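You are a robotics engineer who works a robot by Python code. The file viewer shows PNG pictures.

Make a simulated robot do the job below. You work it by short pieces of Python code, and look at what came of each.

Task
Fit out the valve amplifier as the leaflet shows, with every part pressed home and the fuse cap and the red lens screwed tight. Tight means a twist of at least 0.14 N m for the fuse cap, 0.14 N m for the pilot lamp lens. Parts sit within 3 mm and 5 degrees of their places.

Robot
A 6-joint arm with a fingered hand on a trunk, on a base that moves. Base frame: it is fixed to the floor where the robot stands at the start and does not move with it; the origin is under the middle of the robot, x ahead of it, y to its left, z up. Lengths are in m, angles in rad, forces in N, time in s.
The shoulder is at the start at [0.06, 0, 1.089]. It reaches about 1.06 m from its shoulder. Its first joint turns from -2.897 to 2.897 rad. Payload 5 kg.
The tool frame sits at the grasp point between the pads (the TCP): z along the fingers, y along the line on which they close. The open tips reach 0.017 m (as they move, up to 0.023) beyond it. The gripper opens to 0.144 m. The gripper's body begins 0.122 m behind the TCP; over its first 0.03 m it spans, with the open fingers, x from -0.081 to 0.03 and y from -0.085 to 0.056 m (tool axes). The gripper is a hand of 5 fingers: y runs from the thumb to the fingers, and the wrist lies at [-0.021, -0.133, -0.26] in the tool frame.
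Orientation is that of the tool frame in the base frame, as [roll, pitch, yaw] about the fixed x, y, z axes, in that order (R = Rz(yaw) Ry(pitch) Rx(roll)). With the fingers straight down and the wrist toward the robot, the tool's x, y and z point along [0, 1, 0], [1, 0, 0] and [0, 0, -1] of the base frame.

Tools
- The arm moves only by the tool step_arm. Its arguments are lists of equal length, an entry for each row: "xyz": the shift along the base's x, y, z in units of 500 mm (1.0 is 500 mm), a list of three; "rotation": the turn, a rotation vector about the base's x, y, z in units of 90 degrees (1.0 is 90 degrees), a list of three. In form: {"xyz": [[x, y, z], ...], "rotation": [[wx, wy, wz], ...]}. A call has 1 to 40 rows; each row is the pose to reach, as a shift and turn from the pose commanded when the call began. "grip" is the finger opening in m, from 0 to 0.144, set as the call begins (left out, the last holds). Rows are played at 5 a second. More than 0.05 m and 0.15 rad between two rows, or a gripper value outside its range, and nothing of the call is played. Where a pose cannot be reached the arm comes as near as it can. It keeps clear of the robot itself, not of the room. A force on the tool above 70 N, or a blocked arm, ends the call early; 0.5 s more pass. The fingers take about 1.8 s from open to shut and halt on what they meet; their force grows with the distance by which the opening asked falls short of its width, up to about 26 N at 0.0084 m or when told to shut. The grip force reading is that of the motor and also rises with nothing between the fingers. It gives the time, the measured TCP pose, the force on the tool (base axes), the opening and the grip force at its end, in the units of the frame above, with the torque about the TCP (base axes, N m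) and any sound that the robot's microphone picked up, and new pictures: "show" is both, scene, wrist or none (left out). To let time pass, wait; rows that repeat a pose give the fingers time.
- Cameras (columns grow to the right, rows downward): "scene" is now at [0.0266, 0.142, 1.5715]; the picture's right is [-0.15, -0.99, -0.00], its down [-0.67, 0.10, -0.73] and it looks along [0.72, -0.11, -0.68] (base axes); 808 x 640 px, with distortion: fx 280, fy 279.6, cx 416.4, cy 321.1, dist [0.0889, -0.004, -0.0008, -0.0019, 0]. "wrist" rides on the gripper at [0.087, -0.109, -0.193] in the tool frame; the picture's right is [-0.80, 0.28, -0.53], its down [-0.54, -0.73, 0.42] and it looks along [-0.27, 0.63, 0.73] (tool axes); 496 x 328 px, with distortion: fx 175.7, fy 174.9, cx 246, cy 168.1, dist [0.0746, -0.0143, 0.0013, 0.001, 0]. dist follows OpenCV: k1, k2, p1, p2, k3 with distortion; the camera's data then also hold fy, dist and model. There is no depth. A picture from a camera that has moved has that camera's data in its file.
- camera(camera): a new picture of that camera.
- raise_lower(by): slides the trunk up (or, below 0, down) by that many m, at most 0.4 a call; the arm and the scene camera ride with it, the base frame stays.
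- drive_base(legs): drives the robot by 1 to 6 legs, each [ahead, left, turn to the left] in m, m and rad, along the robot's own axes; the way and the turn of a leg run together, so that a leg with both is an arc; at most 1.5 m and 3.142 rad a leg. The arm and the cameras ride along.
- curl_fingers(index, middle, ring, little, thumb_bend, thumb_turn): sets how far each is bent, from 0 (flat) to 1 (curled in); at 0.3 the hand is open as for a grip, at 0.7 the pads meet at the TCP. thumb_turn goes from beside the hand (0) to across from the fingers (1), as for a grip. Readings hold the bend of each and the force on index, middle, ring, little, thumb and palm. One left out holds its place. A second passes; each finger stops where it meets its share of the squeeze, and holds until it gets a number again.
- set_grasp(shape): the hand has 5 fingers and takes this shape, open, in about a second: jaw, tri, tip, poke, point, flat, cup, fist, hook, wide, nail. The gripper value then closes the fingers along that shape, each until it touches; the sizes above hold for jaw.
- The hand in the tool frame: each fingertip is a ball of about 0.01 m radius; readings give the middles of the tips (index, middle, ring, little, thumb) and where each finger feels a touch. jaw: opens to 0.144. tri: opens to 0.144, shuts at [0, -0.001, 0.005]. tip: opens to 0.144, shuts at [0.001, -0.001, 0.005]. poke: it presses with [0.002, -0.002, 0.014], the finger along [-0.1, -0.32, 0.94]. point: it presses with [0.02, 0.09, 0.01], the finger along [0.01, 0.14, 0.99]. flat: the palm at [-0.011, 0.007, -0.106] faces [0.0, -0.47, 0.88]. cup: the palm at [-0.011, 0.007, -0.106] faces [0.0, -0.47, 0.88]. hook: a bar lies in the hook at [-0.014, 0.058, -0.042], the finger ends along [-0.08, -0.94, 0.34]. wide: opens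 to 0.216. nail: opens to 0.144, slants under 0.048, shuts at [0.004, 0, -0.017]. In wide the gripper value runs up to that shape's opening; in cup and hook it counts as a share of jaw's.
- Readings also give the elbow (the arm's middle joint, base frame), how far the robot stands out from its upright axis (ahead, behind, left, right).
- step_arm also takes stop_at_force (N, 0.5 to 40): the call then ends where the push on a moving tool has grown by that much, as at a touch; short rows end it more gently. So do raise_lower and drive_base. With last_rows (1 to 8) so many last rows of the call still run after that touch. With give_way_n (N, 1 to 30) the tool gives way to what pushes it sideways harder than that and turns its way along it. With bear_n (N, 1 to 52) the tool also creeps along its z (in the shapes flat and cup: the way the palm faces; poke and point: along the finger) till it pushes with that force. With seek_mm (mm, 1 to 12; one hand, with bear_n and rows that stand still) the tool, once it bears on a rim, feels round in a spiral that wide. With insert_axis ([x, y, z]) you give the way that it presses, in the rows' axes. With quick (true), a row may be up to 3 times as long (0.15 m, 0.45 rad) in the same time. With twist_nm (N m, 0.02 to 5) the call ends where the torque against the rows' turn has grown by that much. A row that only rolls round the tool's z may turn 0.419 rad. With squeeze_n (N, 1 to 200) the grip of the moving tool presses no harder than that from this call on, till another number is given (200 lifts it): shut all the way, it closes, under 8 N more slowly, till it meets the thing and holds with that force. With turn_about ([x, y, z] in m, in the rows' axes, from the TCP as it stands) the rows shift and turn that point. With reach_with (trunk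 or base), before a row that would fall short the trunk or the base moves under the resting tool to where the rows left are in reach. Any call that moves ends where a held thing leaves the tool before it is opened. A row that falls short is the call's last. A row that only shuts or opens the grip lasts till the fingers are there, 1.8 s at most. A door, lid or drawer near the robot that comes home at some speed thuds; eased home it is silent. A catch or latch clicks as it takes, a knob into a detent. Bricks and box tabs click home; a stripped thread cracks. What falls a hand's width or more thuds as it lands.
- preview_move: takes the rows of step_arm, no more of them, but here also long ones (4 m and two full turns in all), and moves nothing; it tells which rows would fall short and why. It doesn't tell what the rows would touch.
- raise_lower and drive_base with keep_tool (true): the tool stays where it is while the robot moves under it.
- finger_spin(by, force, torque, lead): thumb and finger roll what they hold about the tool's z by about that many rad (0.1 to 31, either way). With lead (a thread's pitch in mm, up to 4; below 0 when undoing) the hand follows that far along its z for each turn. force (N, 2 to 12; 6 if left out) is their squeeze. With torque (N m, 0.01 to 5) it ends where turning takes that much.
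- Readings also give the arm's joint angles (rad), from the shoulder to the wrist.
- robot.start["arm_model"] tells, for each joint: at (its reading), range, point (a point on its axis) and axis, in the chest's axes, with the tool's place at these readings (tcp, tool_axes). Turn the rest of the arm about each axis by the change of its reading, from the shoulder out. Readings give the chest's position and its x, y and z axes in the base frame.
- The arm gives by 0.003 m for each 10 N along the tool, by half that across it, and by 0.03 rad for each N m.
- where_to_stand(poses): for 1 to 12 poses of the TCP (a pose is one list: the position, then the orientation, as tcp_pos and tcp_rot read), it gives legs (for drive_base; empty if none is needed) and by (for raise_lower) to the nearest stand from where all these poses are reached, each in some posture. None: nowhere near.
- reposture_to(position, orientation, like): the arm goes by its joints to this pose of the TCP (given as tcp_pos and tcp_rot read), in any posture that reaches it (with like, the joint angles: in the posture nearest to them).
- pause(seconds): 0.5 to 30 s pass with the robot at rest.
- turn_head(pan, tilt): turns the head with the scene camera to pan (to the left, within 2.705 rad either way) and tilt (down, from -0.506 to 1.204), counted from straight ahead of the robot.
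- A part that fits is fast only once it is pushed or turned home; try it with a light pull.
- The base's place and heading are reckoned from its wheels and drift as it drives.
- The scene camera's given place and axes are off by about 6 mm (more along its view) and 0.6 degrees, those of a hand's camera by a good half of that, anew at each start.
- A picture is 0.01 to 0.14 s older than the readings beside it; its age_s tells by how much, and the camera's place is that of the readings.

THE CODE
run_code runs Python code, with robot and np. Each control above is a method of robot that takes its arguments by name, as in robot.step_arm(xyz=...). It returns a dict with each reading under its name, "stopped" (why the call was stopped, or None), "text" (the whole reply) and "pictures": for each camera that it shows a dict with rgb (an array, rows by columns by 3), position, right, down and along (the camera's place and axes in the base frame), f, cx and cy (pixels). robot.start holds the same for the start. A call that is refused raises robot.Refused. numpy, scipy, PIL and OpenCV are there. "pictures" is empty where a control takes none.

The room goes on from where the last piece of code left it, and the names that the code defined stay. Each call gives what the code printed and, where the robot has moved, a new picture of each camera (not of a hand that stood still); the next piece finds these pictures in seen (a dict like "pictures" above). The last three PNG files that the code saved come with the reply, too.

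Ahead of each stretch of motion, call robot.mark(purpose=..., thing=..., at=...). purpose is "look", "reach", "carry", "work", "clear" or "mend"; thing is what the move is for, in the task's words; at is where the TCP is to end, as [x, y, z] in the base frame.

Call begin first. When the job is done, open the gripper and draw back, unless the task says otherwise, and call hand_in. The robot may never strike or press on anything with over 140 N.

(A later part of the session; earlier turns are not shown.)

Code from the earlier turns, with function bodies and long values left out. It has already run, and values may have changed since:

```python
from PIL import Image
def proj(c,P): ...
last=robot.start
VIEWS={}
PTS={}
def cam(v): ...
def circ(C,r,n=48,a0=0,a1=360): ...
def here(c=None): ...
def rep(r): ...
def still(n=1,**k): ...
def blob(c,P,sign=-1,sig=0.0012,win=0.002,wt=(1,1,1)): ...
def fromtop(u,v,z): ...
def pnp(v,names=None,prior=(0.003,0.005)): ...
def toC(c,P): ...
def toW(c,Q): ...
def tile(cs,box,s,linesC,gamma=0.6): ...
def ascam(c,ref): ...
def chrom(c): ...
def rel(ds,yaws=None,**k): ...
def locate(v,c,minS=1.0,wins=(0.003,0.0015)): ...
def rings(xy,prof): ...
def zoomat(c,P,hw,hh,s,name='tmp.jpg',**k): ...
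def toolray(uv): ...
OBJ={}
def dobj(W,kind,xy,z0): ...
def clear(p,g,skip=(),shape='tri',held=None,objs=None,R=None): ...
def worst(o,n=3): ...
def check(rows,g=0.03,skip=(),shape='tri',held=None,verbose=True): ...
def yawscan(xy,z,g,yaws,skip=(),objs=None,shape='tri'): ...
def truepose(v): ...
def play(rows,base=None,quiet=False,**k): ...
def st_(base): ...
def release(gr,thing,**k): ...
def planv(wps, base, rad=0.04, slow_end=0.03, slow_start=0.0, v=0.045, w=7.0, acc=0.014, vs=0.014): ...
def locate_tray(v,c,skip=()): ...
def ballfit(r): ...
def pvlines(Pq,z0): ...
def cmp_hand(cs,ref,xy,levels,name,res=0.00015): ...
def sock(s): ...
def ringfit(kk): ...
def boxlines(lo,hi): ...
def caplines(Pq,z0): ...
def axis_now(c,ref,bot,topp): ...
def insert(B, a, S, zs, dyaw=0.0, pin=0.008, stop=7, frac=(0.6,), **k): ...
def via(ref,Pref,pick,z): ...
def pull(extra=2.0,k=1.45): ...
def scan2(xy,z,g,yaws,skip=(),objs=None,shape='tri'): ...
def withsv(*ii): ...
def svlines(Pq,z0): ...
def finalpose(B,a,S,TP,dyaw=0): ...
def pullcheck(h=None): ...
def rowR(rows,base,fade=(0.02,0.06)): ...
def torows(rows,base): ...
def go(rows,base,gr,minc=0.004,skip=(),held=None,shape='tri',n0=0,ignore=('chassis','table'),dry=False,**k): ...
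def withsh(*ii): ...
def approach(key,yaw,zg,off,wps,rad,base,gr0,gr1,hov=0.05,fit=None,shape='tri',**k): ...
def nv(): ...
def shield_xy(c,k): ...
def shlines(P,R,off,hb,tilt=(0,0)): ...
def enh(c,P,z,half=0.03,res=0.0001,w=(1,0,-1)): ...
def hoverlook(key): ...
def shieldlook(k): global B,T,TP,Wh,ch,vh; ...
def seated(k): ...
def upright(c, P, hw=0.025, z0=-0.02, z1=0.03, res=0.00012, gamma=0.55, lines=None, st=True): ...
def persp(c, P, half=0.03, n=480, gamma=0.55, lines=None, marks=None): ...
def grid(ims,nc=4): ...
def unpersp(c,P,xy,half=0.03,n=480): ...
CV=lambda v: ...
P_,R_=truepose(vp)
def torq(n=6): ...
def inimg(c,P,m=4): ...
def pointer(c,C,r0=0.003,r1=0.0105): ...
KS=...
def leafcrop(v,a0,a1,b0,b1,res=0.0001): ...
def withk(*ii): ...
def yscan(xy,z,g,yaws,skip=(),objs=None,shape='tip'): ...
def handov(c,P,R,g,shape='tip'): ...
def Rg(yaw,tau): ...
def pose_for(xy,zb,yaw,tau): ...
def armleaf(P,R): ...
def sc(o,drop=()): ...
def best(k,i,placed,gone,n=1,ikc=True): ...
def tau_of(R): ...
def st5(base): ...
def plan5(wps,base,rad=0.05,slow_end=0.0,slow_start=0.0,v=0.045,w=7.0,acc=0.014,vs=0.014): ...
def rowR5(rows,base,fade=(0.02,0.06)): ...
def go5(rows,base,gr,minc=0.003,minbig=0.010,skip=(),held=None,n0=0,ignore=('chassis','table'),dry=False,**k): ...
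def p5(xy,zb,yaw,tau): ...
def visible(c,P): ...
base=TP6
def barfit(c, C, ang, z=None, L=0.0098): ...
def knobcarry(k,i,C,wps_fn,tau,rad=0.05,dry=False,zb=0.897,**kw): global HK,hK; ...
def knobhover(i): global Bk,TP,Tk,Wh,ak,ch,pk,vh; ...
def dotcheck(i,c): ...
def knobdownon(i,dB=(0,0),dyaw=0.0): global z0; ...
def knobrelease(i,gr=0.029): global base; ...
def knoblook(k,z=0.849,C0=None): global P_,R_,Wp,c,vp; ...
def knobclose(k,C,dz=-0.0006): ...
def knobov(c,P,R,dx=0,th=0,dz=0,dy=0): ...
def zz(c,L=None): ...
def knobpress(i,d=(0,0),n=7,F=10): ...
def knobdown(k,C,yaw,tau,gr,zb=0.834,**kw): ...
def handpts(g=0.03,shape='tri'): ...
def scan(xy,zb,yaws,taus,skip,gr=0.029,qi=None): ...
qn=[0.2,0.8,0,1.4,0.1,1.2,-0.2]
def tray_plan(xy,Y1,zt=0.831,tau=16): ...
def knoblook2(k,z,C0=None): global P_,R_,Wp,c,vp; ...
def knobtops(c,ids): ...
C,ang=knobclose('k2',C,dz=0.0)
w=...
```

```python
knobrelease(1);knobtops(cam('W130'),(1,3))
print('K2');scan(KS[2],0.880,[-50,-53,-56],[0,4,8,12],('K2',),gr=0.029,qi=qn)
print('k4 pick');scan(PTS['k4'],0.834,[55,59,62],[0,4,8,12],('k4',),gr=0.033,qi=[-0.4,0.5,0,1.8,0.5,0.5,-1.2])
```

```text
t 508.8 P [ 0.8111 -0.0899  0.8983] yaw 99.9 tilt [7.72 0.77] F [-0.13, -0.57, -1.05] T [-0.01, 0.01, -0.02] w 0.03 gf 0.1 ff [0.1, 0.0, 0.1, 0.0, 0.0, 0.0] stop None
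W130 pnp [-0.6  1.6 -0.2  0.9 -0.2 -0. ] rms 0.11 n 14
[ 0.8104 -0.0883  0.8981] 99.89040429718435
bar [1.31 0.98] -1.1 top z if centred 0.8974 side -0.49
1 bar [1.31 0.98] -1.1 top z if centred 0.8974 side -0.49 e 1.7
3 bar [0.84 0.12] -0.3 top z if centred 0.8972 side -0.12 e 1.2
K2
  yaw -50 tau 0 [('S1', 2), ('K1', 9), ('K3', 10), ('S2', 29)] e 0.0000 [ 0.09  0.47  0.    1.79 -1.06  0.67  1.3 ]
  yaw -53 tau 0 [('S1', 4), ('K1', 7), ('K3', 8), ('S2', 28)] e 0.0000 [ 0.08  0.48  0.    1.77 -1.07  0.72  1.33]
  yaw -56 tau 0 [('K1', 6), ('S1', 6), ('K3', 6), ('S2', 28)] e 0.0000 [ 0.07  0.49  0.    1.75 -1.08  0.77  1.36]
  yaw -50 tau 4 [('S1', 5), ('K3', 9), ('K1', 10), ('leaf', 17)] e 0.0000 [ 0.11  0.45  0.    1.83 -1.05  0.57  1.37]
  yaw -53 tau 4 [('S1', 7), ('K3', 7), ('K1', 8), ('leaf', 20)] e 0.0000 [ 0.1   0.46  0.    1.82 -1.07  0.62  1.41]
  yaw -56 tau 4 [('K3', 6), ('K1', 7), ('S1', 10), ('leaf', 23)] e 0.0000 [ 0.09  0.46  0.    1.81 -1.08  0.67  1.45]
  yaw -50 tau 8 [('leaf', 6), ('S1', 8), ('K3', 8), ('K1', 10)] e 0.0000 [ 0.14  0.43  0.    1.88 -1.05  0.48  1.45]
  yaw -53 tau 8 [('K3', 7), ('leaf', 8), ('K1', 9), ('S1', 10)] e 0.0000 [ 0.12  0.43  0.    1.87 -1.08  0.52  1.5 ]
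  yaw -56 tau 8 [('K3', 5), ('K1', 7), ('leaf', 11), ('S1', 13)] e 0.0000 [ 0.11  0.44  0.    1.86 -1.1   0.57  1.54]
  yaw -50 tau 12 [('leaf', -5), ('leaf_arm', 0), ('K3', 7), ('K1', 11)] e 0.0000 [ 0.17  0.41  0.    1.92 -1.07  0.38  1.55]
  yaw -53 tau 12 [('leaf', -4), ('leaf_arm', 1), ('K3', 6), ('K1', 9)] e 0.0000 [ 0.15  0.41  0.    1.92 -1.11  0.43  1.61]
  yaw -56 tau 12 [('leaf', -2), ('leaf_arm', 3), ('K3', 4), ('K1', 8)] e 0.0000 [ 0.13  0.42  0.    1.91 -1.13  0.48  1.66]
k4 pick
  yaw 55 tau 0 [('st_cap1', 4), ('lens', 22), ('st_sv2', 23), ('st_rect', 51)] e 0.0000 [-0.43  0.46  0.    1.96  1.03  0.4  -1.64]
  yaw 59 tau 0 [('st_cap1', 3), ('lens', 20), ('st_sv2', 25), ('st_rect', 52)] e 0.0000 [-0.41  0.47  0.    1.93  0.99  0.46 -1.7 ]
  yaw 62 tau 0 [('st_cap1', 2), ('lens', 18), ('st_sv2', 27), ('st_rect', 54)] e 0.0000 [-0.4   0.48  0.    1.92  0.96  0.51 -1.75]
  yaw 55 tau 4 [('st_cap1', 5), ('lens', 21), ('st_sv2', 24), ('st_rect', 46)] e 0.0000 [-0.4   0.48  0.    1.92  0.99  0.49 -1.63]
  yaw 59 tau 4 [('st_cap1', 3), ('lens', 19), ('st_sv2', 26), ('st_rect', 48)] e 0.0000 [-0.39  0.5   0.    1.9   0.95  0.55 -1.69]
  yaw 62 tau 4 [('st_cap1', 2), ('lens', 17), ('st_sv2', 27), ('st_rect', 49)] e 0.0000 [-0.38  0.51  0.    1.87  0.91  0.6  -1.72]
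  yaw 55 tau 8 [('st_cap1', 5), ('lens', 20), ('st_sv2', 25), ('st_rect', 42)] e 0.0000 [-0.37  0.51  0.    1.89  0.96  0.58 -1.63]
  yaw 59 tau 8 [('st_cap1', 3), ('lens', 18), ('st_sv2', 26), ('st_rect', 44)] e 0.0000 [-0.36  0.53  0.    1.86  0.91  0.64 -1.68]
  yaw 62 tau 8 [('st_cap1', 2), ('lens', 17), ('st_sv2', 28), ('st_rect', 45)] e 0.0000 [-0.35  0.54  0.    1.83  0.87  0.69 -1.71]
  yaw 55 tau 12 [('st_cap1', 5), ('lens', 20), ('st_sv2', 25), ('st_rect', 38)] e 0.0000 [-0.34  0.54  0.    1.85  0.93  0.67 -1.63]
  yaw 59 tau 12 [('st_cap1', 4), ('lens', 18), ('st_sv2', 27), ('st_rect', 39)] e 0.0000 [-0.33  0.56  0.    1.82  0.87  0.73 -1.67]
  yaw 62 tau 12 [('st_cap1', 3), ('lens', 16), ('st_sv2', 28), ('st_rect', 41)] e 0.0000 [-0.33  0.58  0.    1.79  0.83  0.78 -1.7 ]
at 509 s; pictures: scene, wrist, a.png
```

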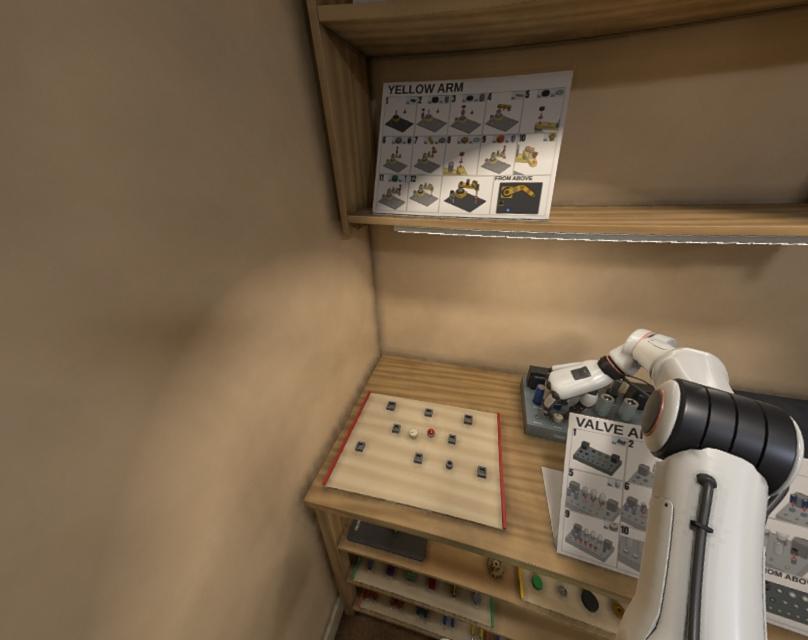

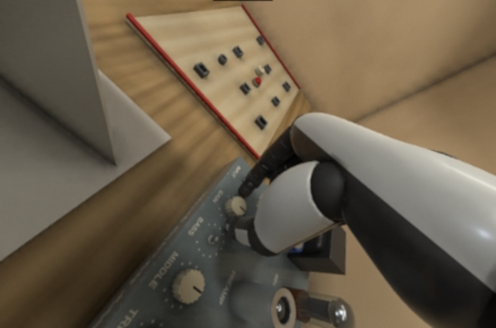

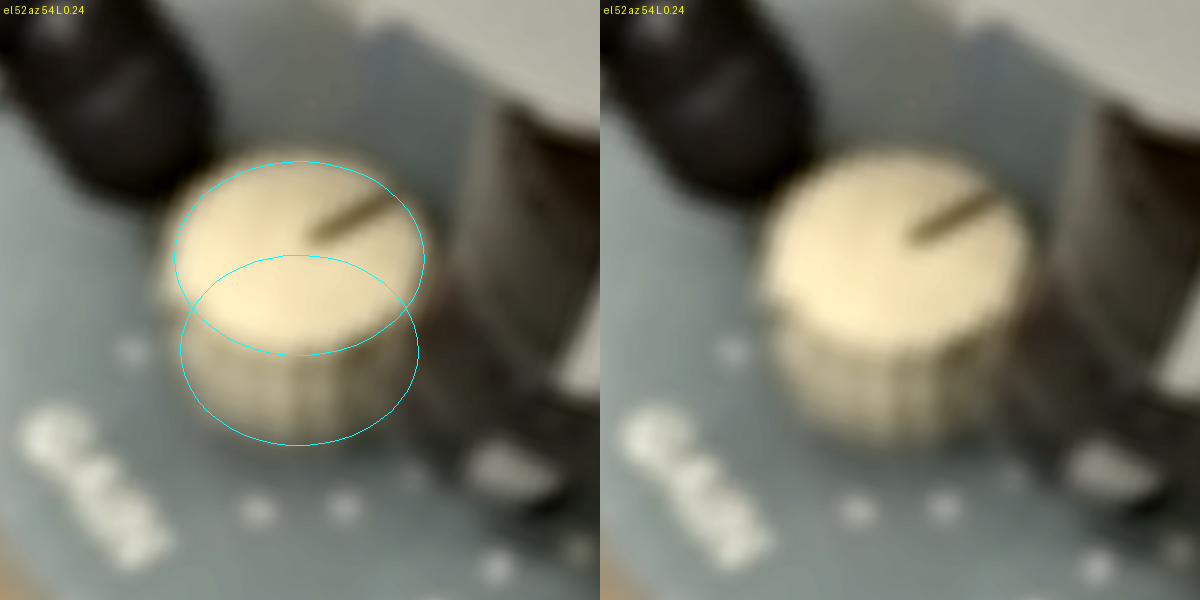

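```python
Y4,T4=56,4
g=p5(PTS['k4'],0.8338,Y4,T4);hh=g+[0,0,0.04,0,0];b5=st5(base)
wps=[[b5[0],b5[1],0.97,b5[3],b5[4]],[0.81,0.10,1.0,88,-4],[0.72,0.30,0.96,62,3],[hh[0],hh[1],0.92,Y4,T4],hh]
rows=plan5(wps,base,rad=0.05,slow_start=0.012,slow_end=0.01)
Q=go5(rows,base,0.029,skip=('K1',),dry=True)
keepq=last['joint angles'];last['joint angles']=Q[-1].tolist()
bb=(g[:3],Rg(Y4,T4));hE=p5(KS[2],0.897,-55.7,4)
for mid in ([[0.78,0.36,0.98,35,0],[0.85,0.25,1.02,-5,-6],[0.83,0.0,1.01,-48,0]],[[0.76,0.33,1.0,35,0],[0.82,0.25,1.05,-5,-8],[0.82,0.0,1.02,-48,0]],[[0.76,0.33,0.97,35,0],[0.82,0.22,1.0,-5,-4],[0.82,0.0,1.0,-48,2]]):
    rr=plan5([[g[0],g[1],0.90,Y4,T4]]+mid+[[hE[0],hE[1],0.98,hE[3],4],hE],bb,rad=0.05,slow_start=0.008,slow_end=0.012)
    go5(rr,bb,0.022,skip=('k4',),held=(0.0125,0.01),dry=True)
last['joint angles']=keepq
```

```text
rows 16 ikerr 0.0000 [('K2', 13, 0), ('cap1', 15, 0), ('cap2', 19, 0), ('k4', 27, 15), ('st_cap1', 33, 15)] big [('leaf', 50)] min|q6| 0.56 dq [0.08 0.06 0.   0.11 0.1  0.15 0.16] qend [-0.39  0.41  0.    1.91  0.82  0.56 -1.51]
rows 24 ikerr 0.0000 [('st_cap1', 9, 0), ('K2', 13, 23), ('S1', 14, 23), ('K1', 14, 23), ('K3', 15, 23)] big [('leaf', 36), ('leaf_arm', 41)] min|q6| 0.50 dq [0.08 0.06 0.   0.1  0.26 0.08 0.36] qend [ 0.09  0.44  0.    1.8  -1.05  0.69  1.39]
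rows 24 ikerr 0.0000 [('st_cap1', 9, 0), ('K2', 13, 23), ('S1', 14, 23), ('K1', 14, 23), ('K3', 15, 23)] big [('leaf', 36), ('leaf_arm', 41)] min|q6| 0.52 dq [0.08 0.06 0.   0.07 0.25 0.1  0.34] qend [ 0.09  0.44  0.    1.8  -1.05  0.69  1.39]
rows 24 ikerr 0.0000 [('st_cap1', 9, 0), ('K2', 13, 23), ('S1', 14, 23), ('K1', 14, 23), ('K3', 15, 23)] big [('leaf', 36), ('leaf_arm', 41)] min|q6| 0.46 dq [0.07 0.06 0.   0.06 0.23 0.07 0.32] qend [ 0.09  0.44  0.    1.8  -1.05  0.69  1.39]
at 509 s; pictures: none, as the robot has not moved
```

```python
robot.mark(purpose='reach',thing='knob',at=g[:3].tolist())
r=go5(rows,base,0.029,skip=('K1',))
C,ang=knoblook('k4')
```

```text
rows 16 ikerr 0.0000 [('K2', 13, 0), ('cap1', 15, 0), ('cap2', 19, 0), ('k4', 27, 15), ('st_cap1', 33, 15)] big [('leaf', 50)] min|q6| 0.56 dq [0.08 0.06 0.   0.11 0.1  0.15 0.16] qend [-0.39  0.41  0.    1.91  0.82  0.56 -1.51]
t 513.1 P [0.6789 0.3245 0.8891] yaw 56.0 tilt [-2.95  1.98] F [0.5, 0.1, -0.7] T [0.01, -0.01, 0.01] w 0.0296 gf 0.0 ff [0.0, 0.1, 0.0, 0.0, 0.0, 0.1] stop None
   aim [ 0.6801  0.325   0.8885 56.      4.    ] err [-1.2 -0.6  0.5]
W131 [0.6789 0.3245 0.8891] yaw 56.0 tau 3.6 knob [-0.4 -0.7 -0.1] pointer 108.3 (e 2.62) map 111.0 off pinch [-0.0032  0.0004  0.0402]
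at 513 s; pictures: scene, wrist, a.png
```

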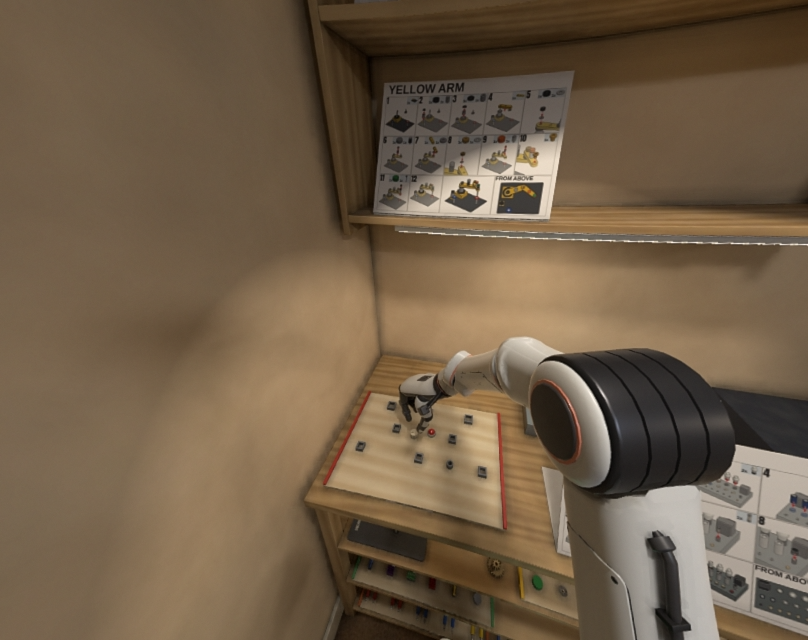

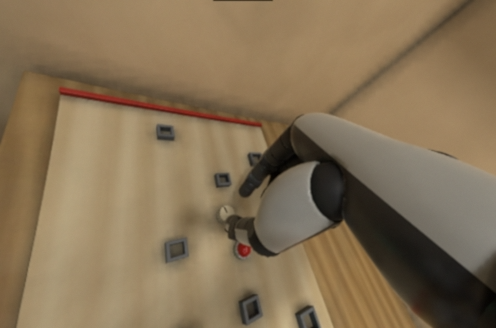

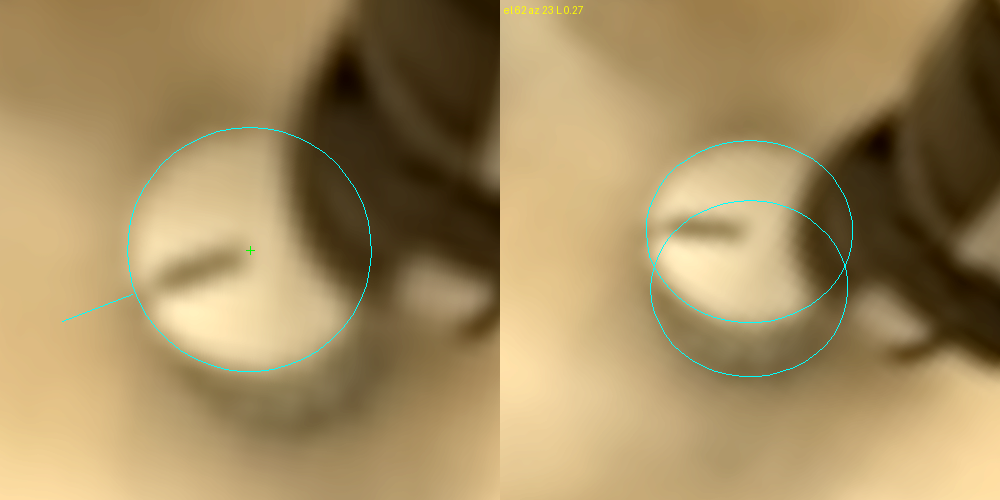

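```python
r=knobdown('k4',C,54.5,4,0.032,zb=0.8338)
C,ang=knoblook('k4',C0=C)
```

```text
rows 8 ikerr 0.0000 [('st_cap1', 5, 7), ('lens', 21, 7), ('st_sv2', 24, 7), ('st_rect', 46, 7), ('st_pv1', 58, 7)] big [] min|q6| 0.49 dq [0.   0.01 0.   0.01 0.03 0.01 0.03] qend [-0.39  0.48  0.    1.93  1.    0.49 -1.64]
t 515.3 P [0.6808 0.3255 0.8473] yaw 54.5 tilt [-3.42  2.34] F [0.3, 0.2, -0.2] T [0.0, -0.04, -0.03] w 0.0325 gf 0.0 ff [0.0, 0.0, 0.0, 0.0, 0.0, 0.1] stop None
   aim [ 0.6797  0.3243  0.8485 54.5     4.    ] err [ 1.   1.2 -1.3]
W132 [0.6808 0.3255 0.8473] yaw 54.5 tau 4.1 knob [ 0.4 -0.1 -0.1] pointer 106.7 (e 2.57) map 111.0 off pinch [-0.     -0.0006 -0.0015]
at 515 s; pictures: scene, wrist, a.png
```

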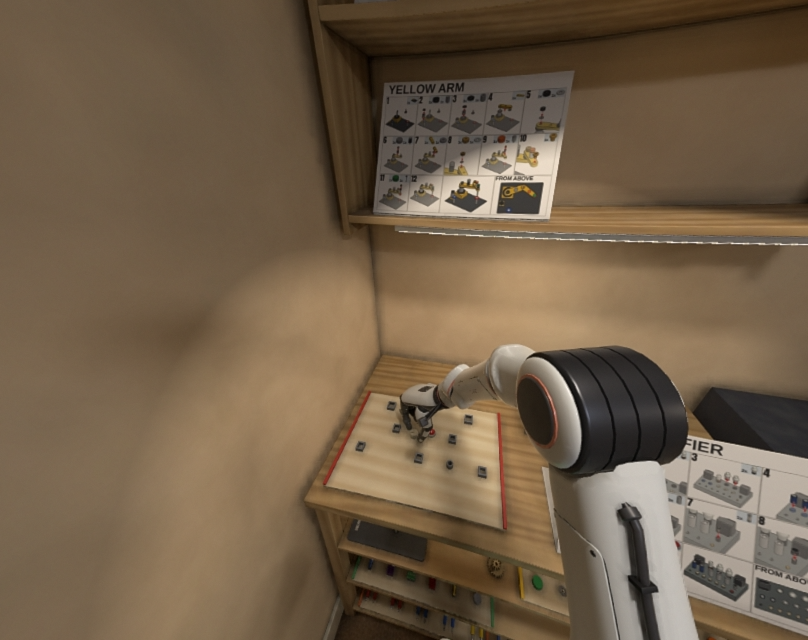

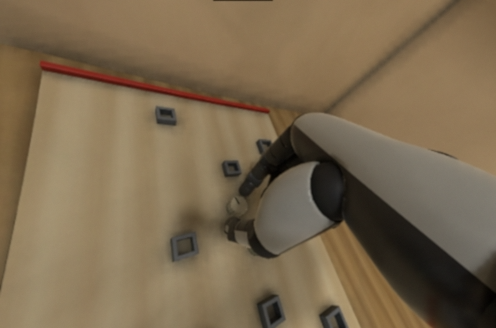

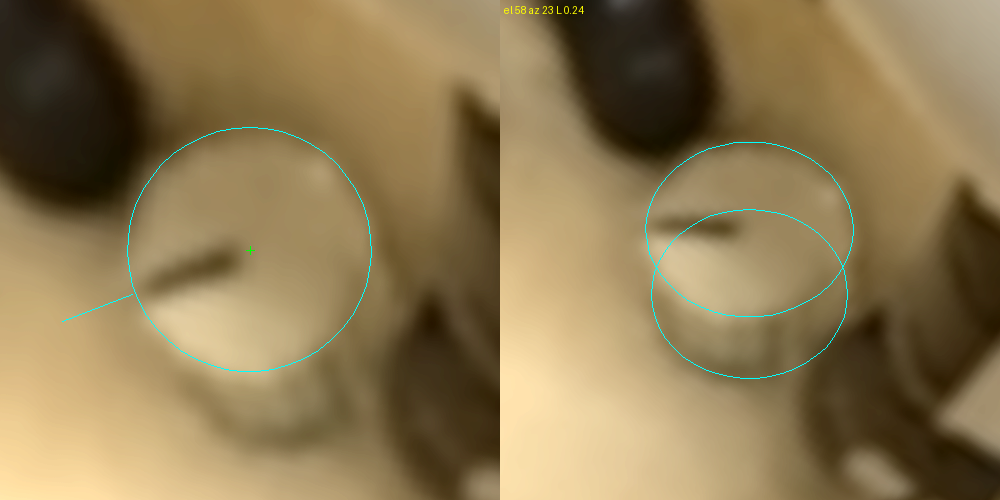

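```python
C,ang=knobclose('k4',C,dz=0.0005)
for v in ('W112','W113','W124','W125','W126'):
    cc=cam(v);Cx=PTS['k4'].copy()
    try:
        for it in range(3): Cx,a_,e=barfit(cc,Cx,110)
        print(v,np.round((Cx-PTS['k4'])*1000,1),round(a_,1),round(e,1))
    except Exception as ex: print(v,ex)
```

```text
t 517.4 P [0.6808 0.3254 0.8473] yaw 54.6 tilt [-3.39  2.33] F [-0.22, 0.22, 0.2] T [-0.04, -0.01, 0.02] w 0.0203 gf 7.6 ff [7.0, 0.0, 0.0, 0.0, 6.9, 0.1] stop None
[[0.0011, 0.0188, 0.006], [-0.0112, -0.0039, -0.0821], [-0.0356, -0.0082, -0.092], [-0.0522, -0.0079, -0.0998], [-0.0004, -0.0221, 0.0043]] [[0.0012, 0.0108, 0.006], None, None, None, [0.0005, -0.0134, 0.0042]]
W133 [0.6808 0.3254 0.8473] yaw 54.6 tau 4.1 knob [-0.5 -0.6 -0.1] pointer 110.8 (e 1.86) map 111.0 off pinch [ 0.0005 -0.0014 -0.0014]
numpy/_core/_methods.py:222: RuntimeWarning: Degrees of freedom <= 0 for slice
  ret = _var(a, axis=axis, dtype=dtype, out=out, ddof=ddof,
numpy/_core/_methods.py:180: RuntimeWarning: invalid value encountered in divide
  arrmean = um.true_divide(arrmean, div, out=arrmean,
numpy/_core/_methods.py:214: RuntimeWarning: invalid value encountered in scalar divide
  ret = ret.dtype.type(ret / rcount)
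W112 [0. 0. 0.] 110.0 nan
W113 [0. 0. 0.] 110.0 nan
W124 [0.5 2.5 0. ] 112.4 3.9
W125 [ 0.3 -0.2  0. ] 111.4 2.1
W126 [ 0.2 -0.1  0. ] 111.0 2.9
at 517 s; pictures: scene, wrist, a.png
```

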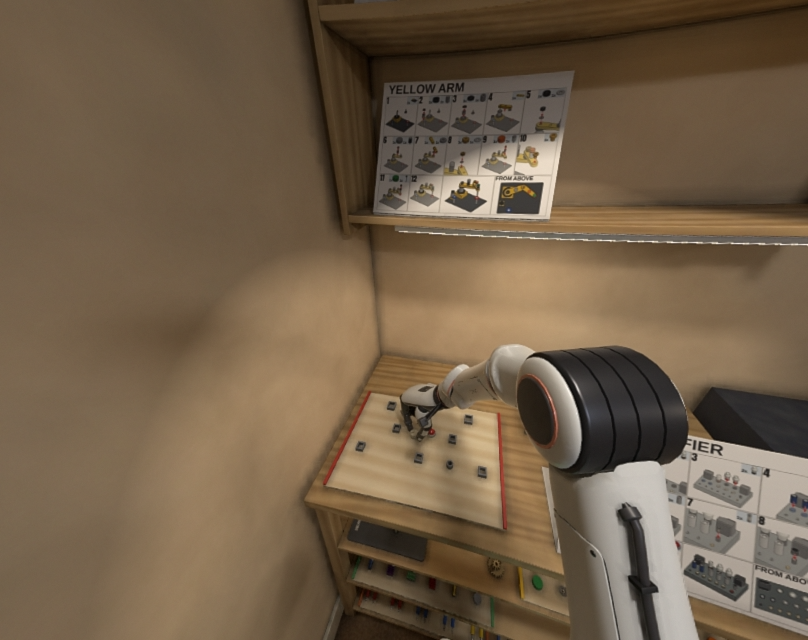

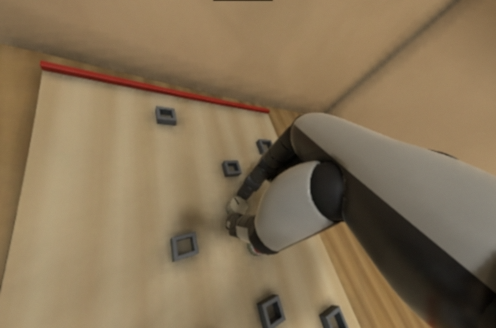

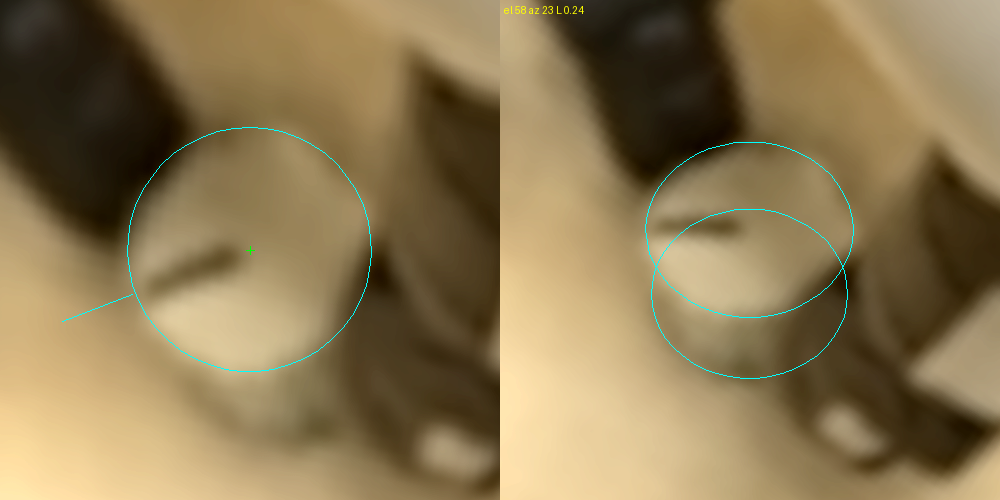

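```python
w=lambda h:[[P_[0],P_[1],0.90,54.6,4],[0.76,0.33,0.97,35,0],[0.82,0.22,1.0,-5,-4],[0.82,0.0,1.0,-48,2],[h[0],h[1],0.98,h[3],4]]
r=knobcarry('k4',2,C,w,4,squeeze_n=16)
knobhover(2)
```

```text
hover [  0.8096  -0.1389   0.9104 -57.1284   4.    ]
rows 23 ikerr 0.0000 [('st_cap1', 9, 0), ('K2', 11, 22), ('K3', 13, 22), ('K1', 14, 22), ('S1', 14, 22)] big [('leaf', 36), ('leaf_arm', 41)] min|q6| 0.46 dq [0.08 0.04 0.   0.07 0.24 0.07 0.34] qend [ 0.09  0.45  0.    1.79 -1.05  0.71  1.4 ]
t 522.4 P [ 0.8113 -0.1407  0.9133] yaw -57.1 tilt [3.27 2.01] F [-0.5, 0.3, -1.8] T [-0.01, 0.01, 0.02] w 0.0195 gf 16.1 ff [14.4, 0.0, 0.1, 0.1, 14.3, 0.0] stop None
   aim [  0.8096  -0.1389   0.9104 -57.1284   4.    ] err [ 1.7 -1.8  2.9]
W134 pnp [-0.5 -0.4  0.1 -0.1  0.  -0.3] rms 0.10 n 7
W134 [ 0.8108 -0.1411  0.9134] yaw -57.1 bottom [ 0.8112 -0.1392  0.9001] off [ 1.2 -2.3] axis [0.15 0.28] pointer -0.7
bar now [1.15 0.3 ] -1.4 at the pick [0.2  0.02] -0.2 [[0.0009, 0.0118, 0.0062], None, None, None, [0.002, -0.0127, 0.005]]
at 522 s; pictures: scene, wrist, a.png
```

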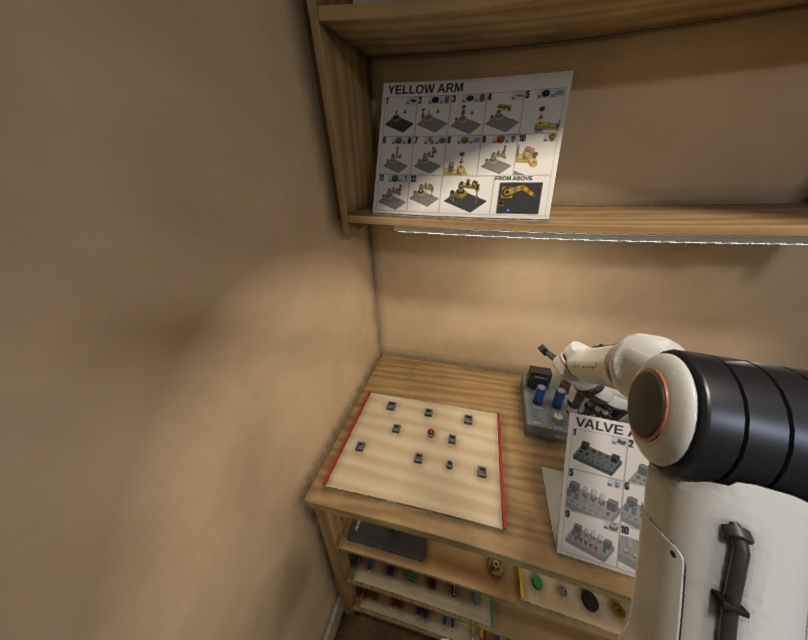

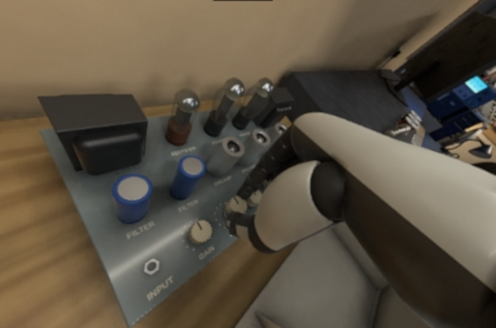

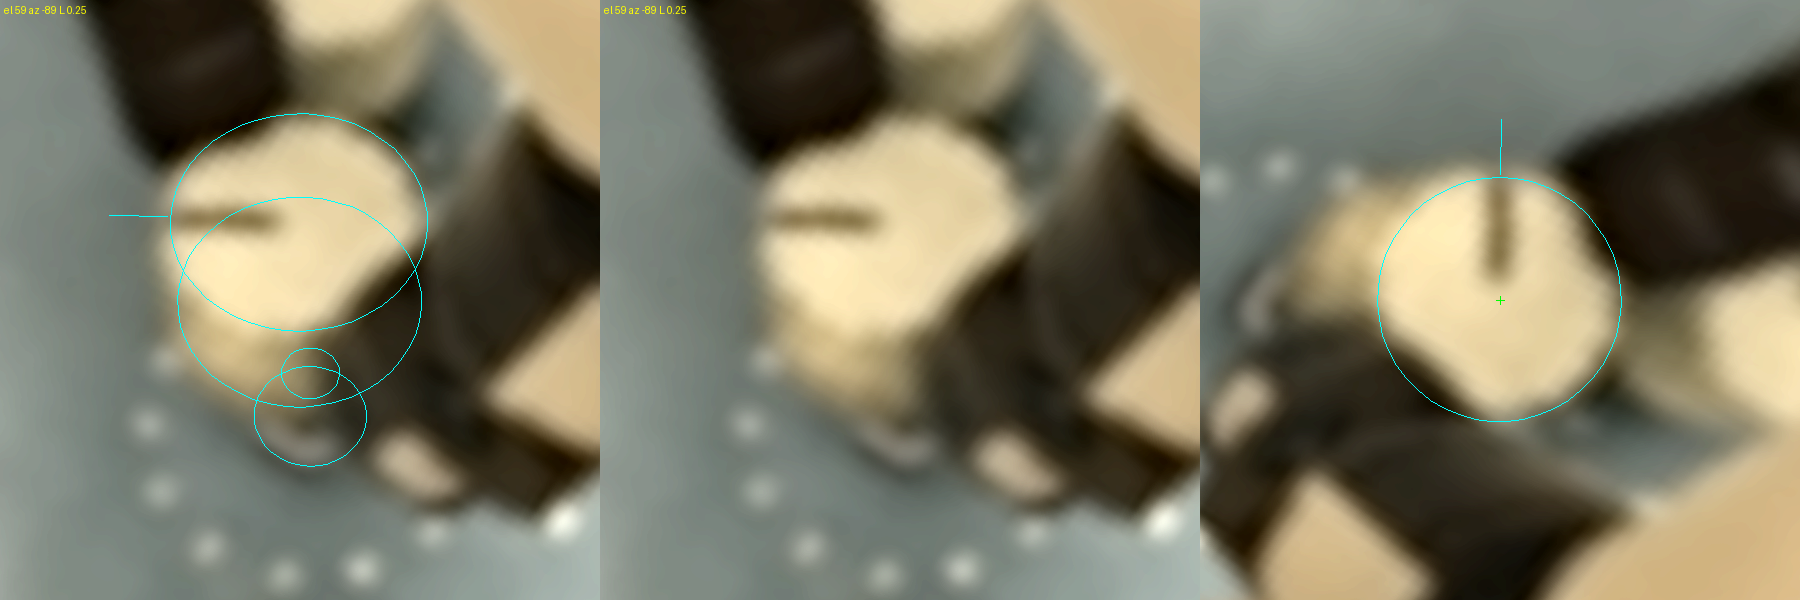

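```python
r=knobdownon(2,dB=(0.00095,0.0),dyaw=0.8)
knobhover(2)
```

```text
shift [ -2.1   2.3 -11.1] turn [ 0.28 -0.15  0.8 ]
t 524.5 P [ 0.8098 -0.138   0.8958] yaw -56.6 tilt [3.77 2.06] F [-0.5, -1.1, -0.3] T [-0.07, -0.01, 0.0] w 0.0194 gf 15.8 ff [15.3, 0.1, 0.1, 0.0, 14.6, 0.0] stop stopped in row 8: the force on the tool changed by as much as was asked; the commanded pose now lies on the row's line, as far along as the tool got
    {'heard': 'snap', 'stopped in row 8': "the force on the tool changed by as much as was asked; the commanded pose now lies on the row's line, as far along as the tool got"}
bottom z 0.8826 [[0.0006, 0.0119, 0.0063], None, None, None, [0.0021, -0.0127, 0.0039]]
W135 pnp [-1.  -0.9 -0.5 -0.1  0.1 -0. ] rms 0.05 n 6
W135 [ 0.8089 -0.1389  0.8954] yaw -56.6 bottom [ 0.8094 -0.137   0.882 ] off [-0.6 -0.1] axis [-0.38  0.26] pointer -0.2
bar now [1.07 0.33] -3.4 at the pick [0.2  0.03] -0.2 [[0.0006, 0.0119, 0.0063], None, None, None, [0.0021, -0.0127, 0.0039]]
at 525 s; pictures: scene, wrist, a.png
```

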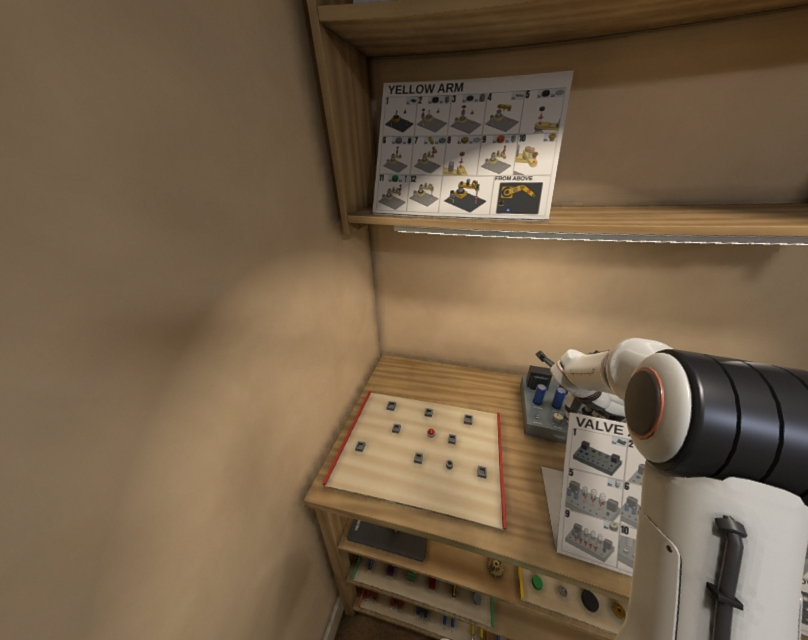

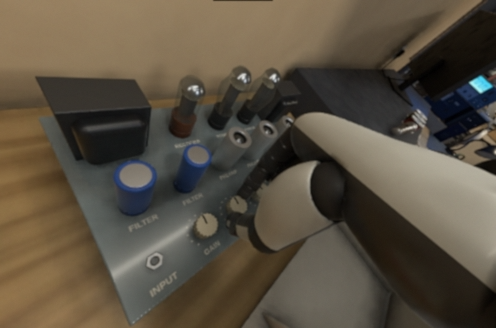

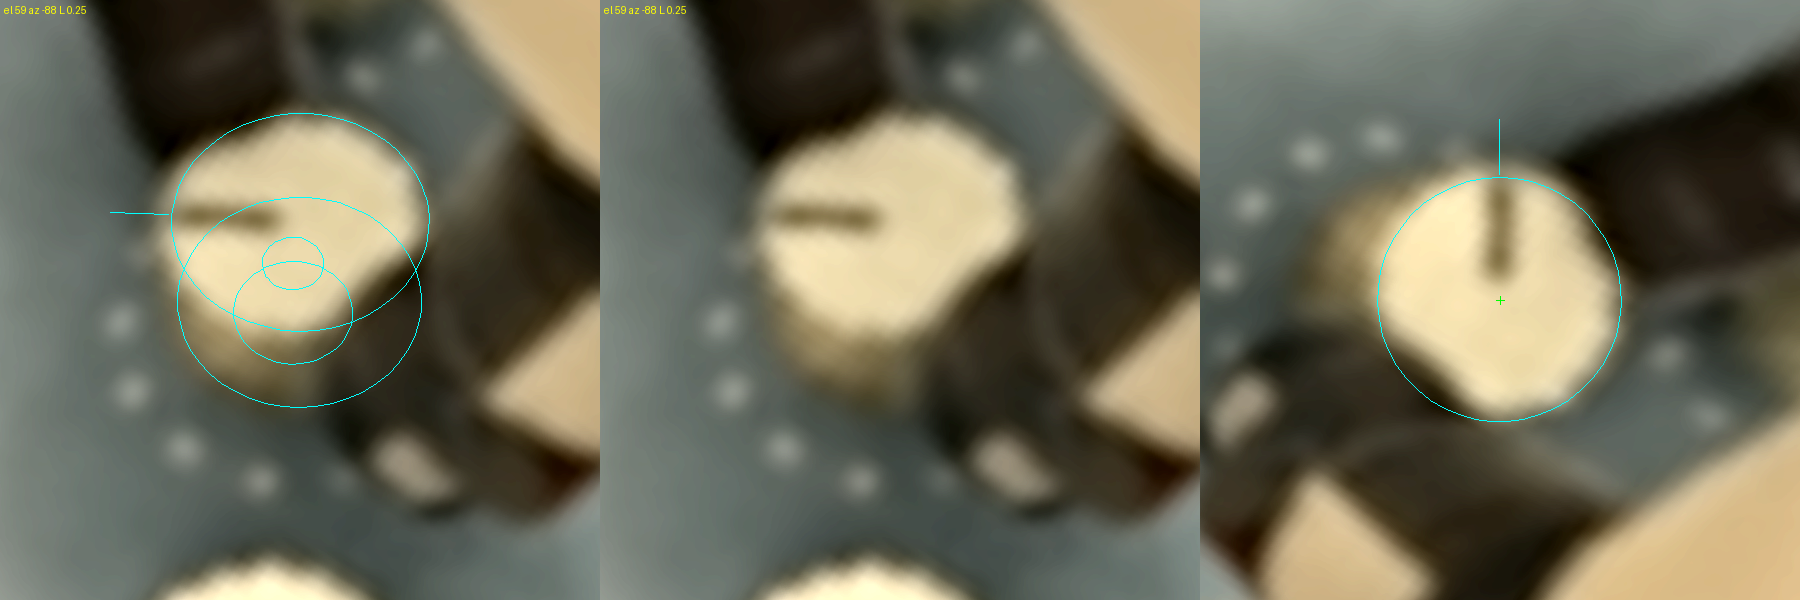

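```python
r=knobpress(2,(0,0),n=5)
print(last['finger forces'])
Fz,dz=pullcheck((last['force'][2]+1.0)/1600+0.001)
```

```text
t 525.7 P [ 0.8087 -0.1389  0.8953] yaw -56.0 tilt [3.94 2.43] F [-1.64, -0.95, 8.21] T [-0.05, -0.04, -0.03] w 0.0195 gf 15.8 ff [16.4, 0.0, 0.0, 0.1, 15.9, 0.0] stop None
[-1.6, -1.6, 10.0] went 0.5 [[0.0014, 0.0117, 0.0061], None, None, None, [0.0022, -0.0131, 0.0038]]
W136 pnp [ 0.6  0.3 -0.7 -0.   0.  -0.3] rms 0.05 n 6
W136 [ 0.8093 -0.1387  0.8946] yaw -56.0 bottom [ 0.8098 -0.1367  0.8813] off [-0.2  0.2] axis [-0.57 -0.07] pointer 0.4
bar now [ 1.1  -0.52] -3.4 at the pick [0.2  0.03] -0.2 [[0.0014, 0.0117, 0.0061], None, None, None, [0.0022, -0.0131, 0.0038]]
[16.4, 0.0, 0.0, 0.1, 15.9, 0.0]
t 526.4 P [ 0.8094 -0.1378  0.8969] yaw -56.1 tilt [3.61 2.48] F [0.8, -1.8, -2.7] T [-0.07, -0.06, -0.01] w 0.0195 gf 15.8 ff [15.7, 0.0, 0.1, 0.0, 13.4, 0.0] stop None
pull: Fz -2.7, hand rose 1.6 mm of 7.9
at 526 s; pictures: scene, wrist, a.png
```

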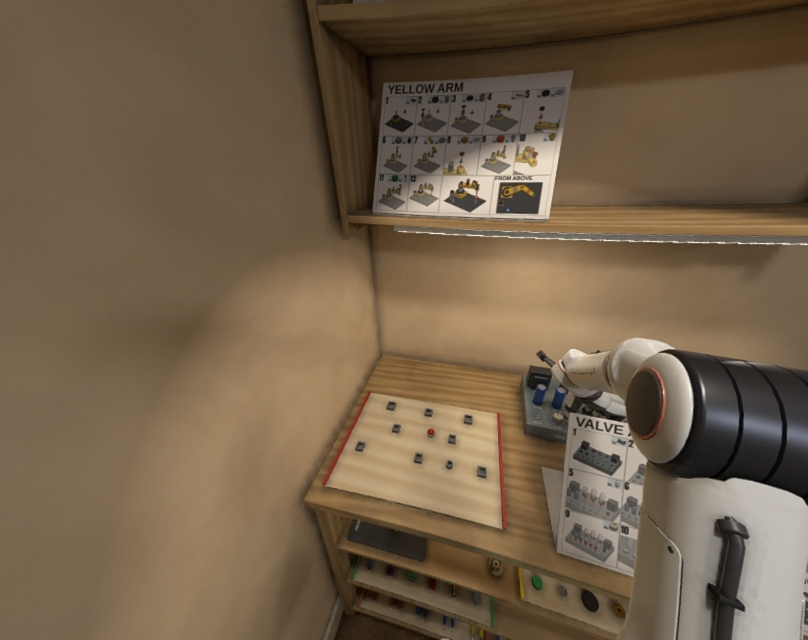

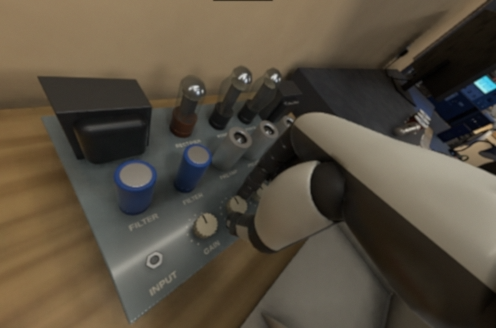

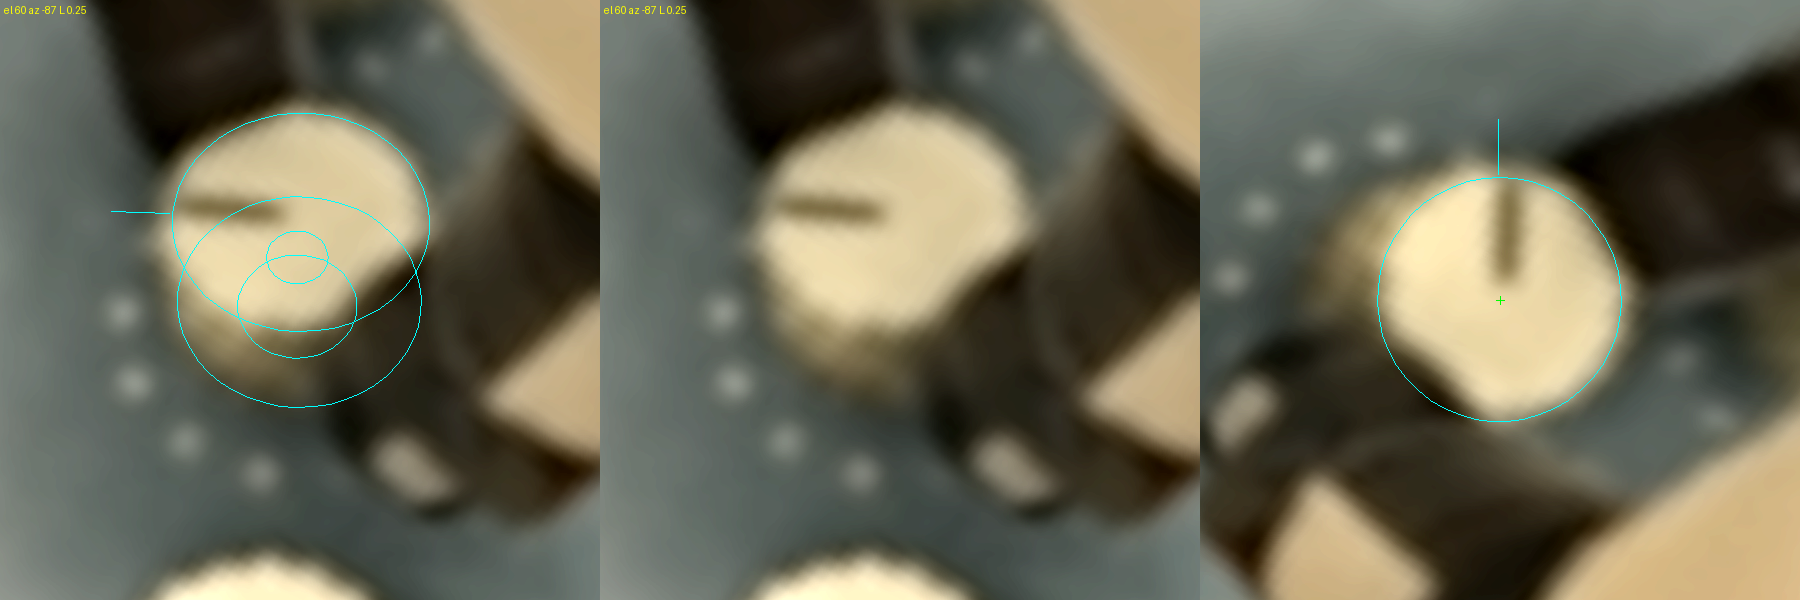

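```python
knobrelease(2);knobtops(cam('W137'),(1,2))
LP=np.r_[OBJ['lens'][1],0.842]
cand=[]
for v in VIEWS:
    if not v.startswith('W'): continue
    cc=cam(v);ring=circ(LP,0.013,8);uv=proj(cc,ring);dv=LP-cc['position']
    if dv@cc['along']>0 and uv.min()>3 and uv[:,0].max()<492 and uv[:,1].max()<324 and all(visible(cc,q) for q in ring):
        cand.append((np.linalg.norm(proj(cc,LP+[0,0,0.0])[0]-proj(cc,LP+np.cross(dv,[0,0,1])/np.linalg.norm(dv[:2])*0.01)[0]),v,np.degrees(np.arcsin(-dv[2]/np.linalg.norm(dv))),np.degrees(np.arctan2(dv[1],dv[0]))))
cand.sort(reverse=True);print([(round(a,1),v,round(e),round(z)) for a,v,e,z in cand[:30]])
vs=[v for a,v,e,z in cand[:12]]
ims=[persp(cam(v),LP,half=0.025,n=450,gamma=0.7,lines=[circ(np.r_[LP[:2],0.834],0.0122),circ(np.r_[LP[:2],0.844],0.0122)],marks=[np.r_[LP[:2],0.854]]) for v in vs]
Image.fromarray(np.vstack([np.hstack(ims[i:i+4]) for i in (0,4,8)])).save('b.png');print(vs)
```

```text
t 528.4 P [ 0.8099 -0.1372  0.8985] yaw -56.0 tilt [3.55 2.66] F [0.38, -0.37, -0.85] T [-0.03, 0.0, -0.02] w 0.0301 gf 0.1 ff [0.1, 0.0, 0.0, 0.0, 0.0, 0.0] stop None
W137 pnp [-1.  -0.8 -0.9 -0.1  0.1 -0.3] rms 0.07 n 6
[ 0.8089 -0.138   0.8975] -55.98325470892778
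bar [ 0.81 -0.86] -0.8 top z if centred 0.8970 side 0.77
1 bar [ 0.39 -0.6 ] -1.7 top z if centred 0.8972 side 0.33 e 1.3
2 bar [ 0.81 -0.86] -0.8 top z if centred 0.8970 side 0.77 e 1.1
[(np.float64(15.6), 'W49', 80, 44), (np.float64(15.4), 'W48', 80, 44), (np.float64(11.2), 'W25', 61, -19), (np.float64(11.1), 'W24', 61, -18), (np.float64(11.1), 'W12', 75, 48), (np.float64(10.9), 'W11', 75, 47), (np.float64(10.1), 'W4', 72, -43), (np.float64(8.8), 'W125', 33, -59), (np.float64(8.7), 'W126', 34, -59), (np.float64(7.8), 'W124', 38, -59), (np.float64(7.8), 'W3', 76, -38), (np.float64(7.7), 'W106', 45, 44), (np.float64(7.7), 'W105', 45, 44), (np.float64(7.7), 'W28', 38, 97), (np.float64(7.6), 'W29', 38, 97), (np.float64(7.5), 'W31', 70, -32), (np.float64(7.5), 'W42', 28, 95), (np.float64(7.5), 'W30', 70, -32), (np.float64(7.5), 'W41', 28, 95), (np.float64(7.3), 'W27', 39, 97), (np.float64(7.2), 'W39', 32, 96), (np.float64(7.0), 'W83', 50, -31), (np.float64(7.0), 'W84', 50, -32), (np.float64(6.9), 'W104', 51, 43), (np.float64(6.8), 'W26', 39, 98), (np.float64(6.7), 'W73', 51, -9), (np.float64(6.7), 'W72', 51, -9), (np.float64(6.7), 'W55', 51, -60), (np.float64(6.7), 'W54', 51, -60), (np.float64(6.7), 'W43', 57, -71)]
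['W49', 'W48', 'W25', 'W24', 'W12', 'W11', 'W4', 'W125', 'W126', 'W124', 'W3', 'W106']
at 528 s; pictures: scene, wrist, a.png, b.png
```

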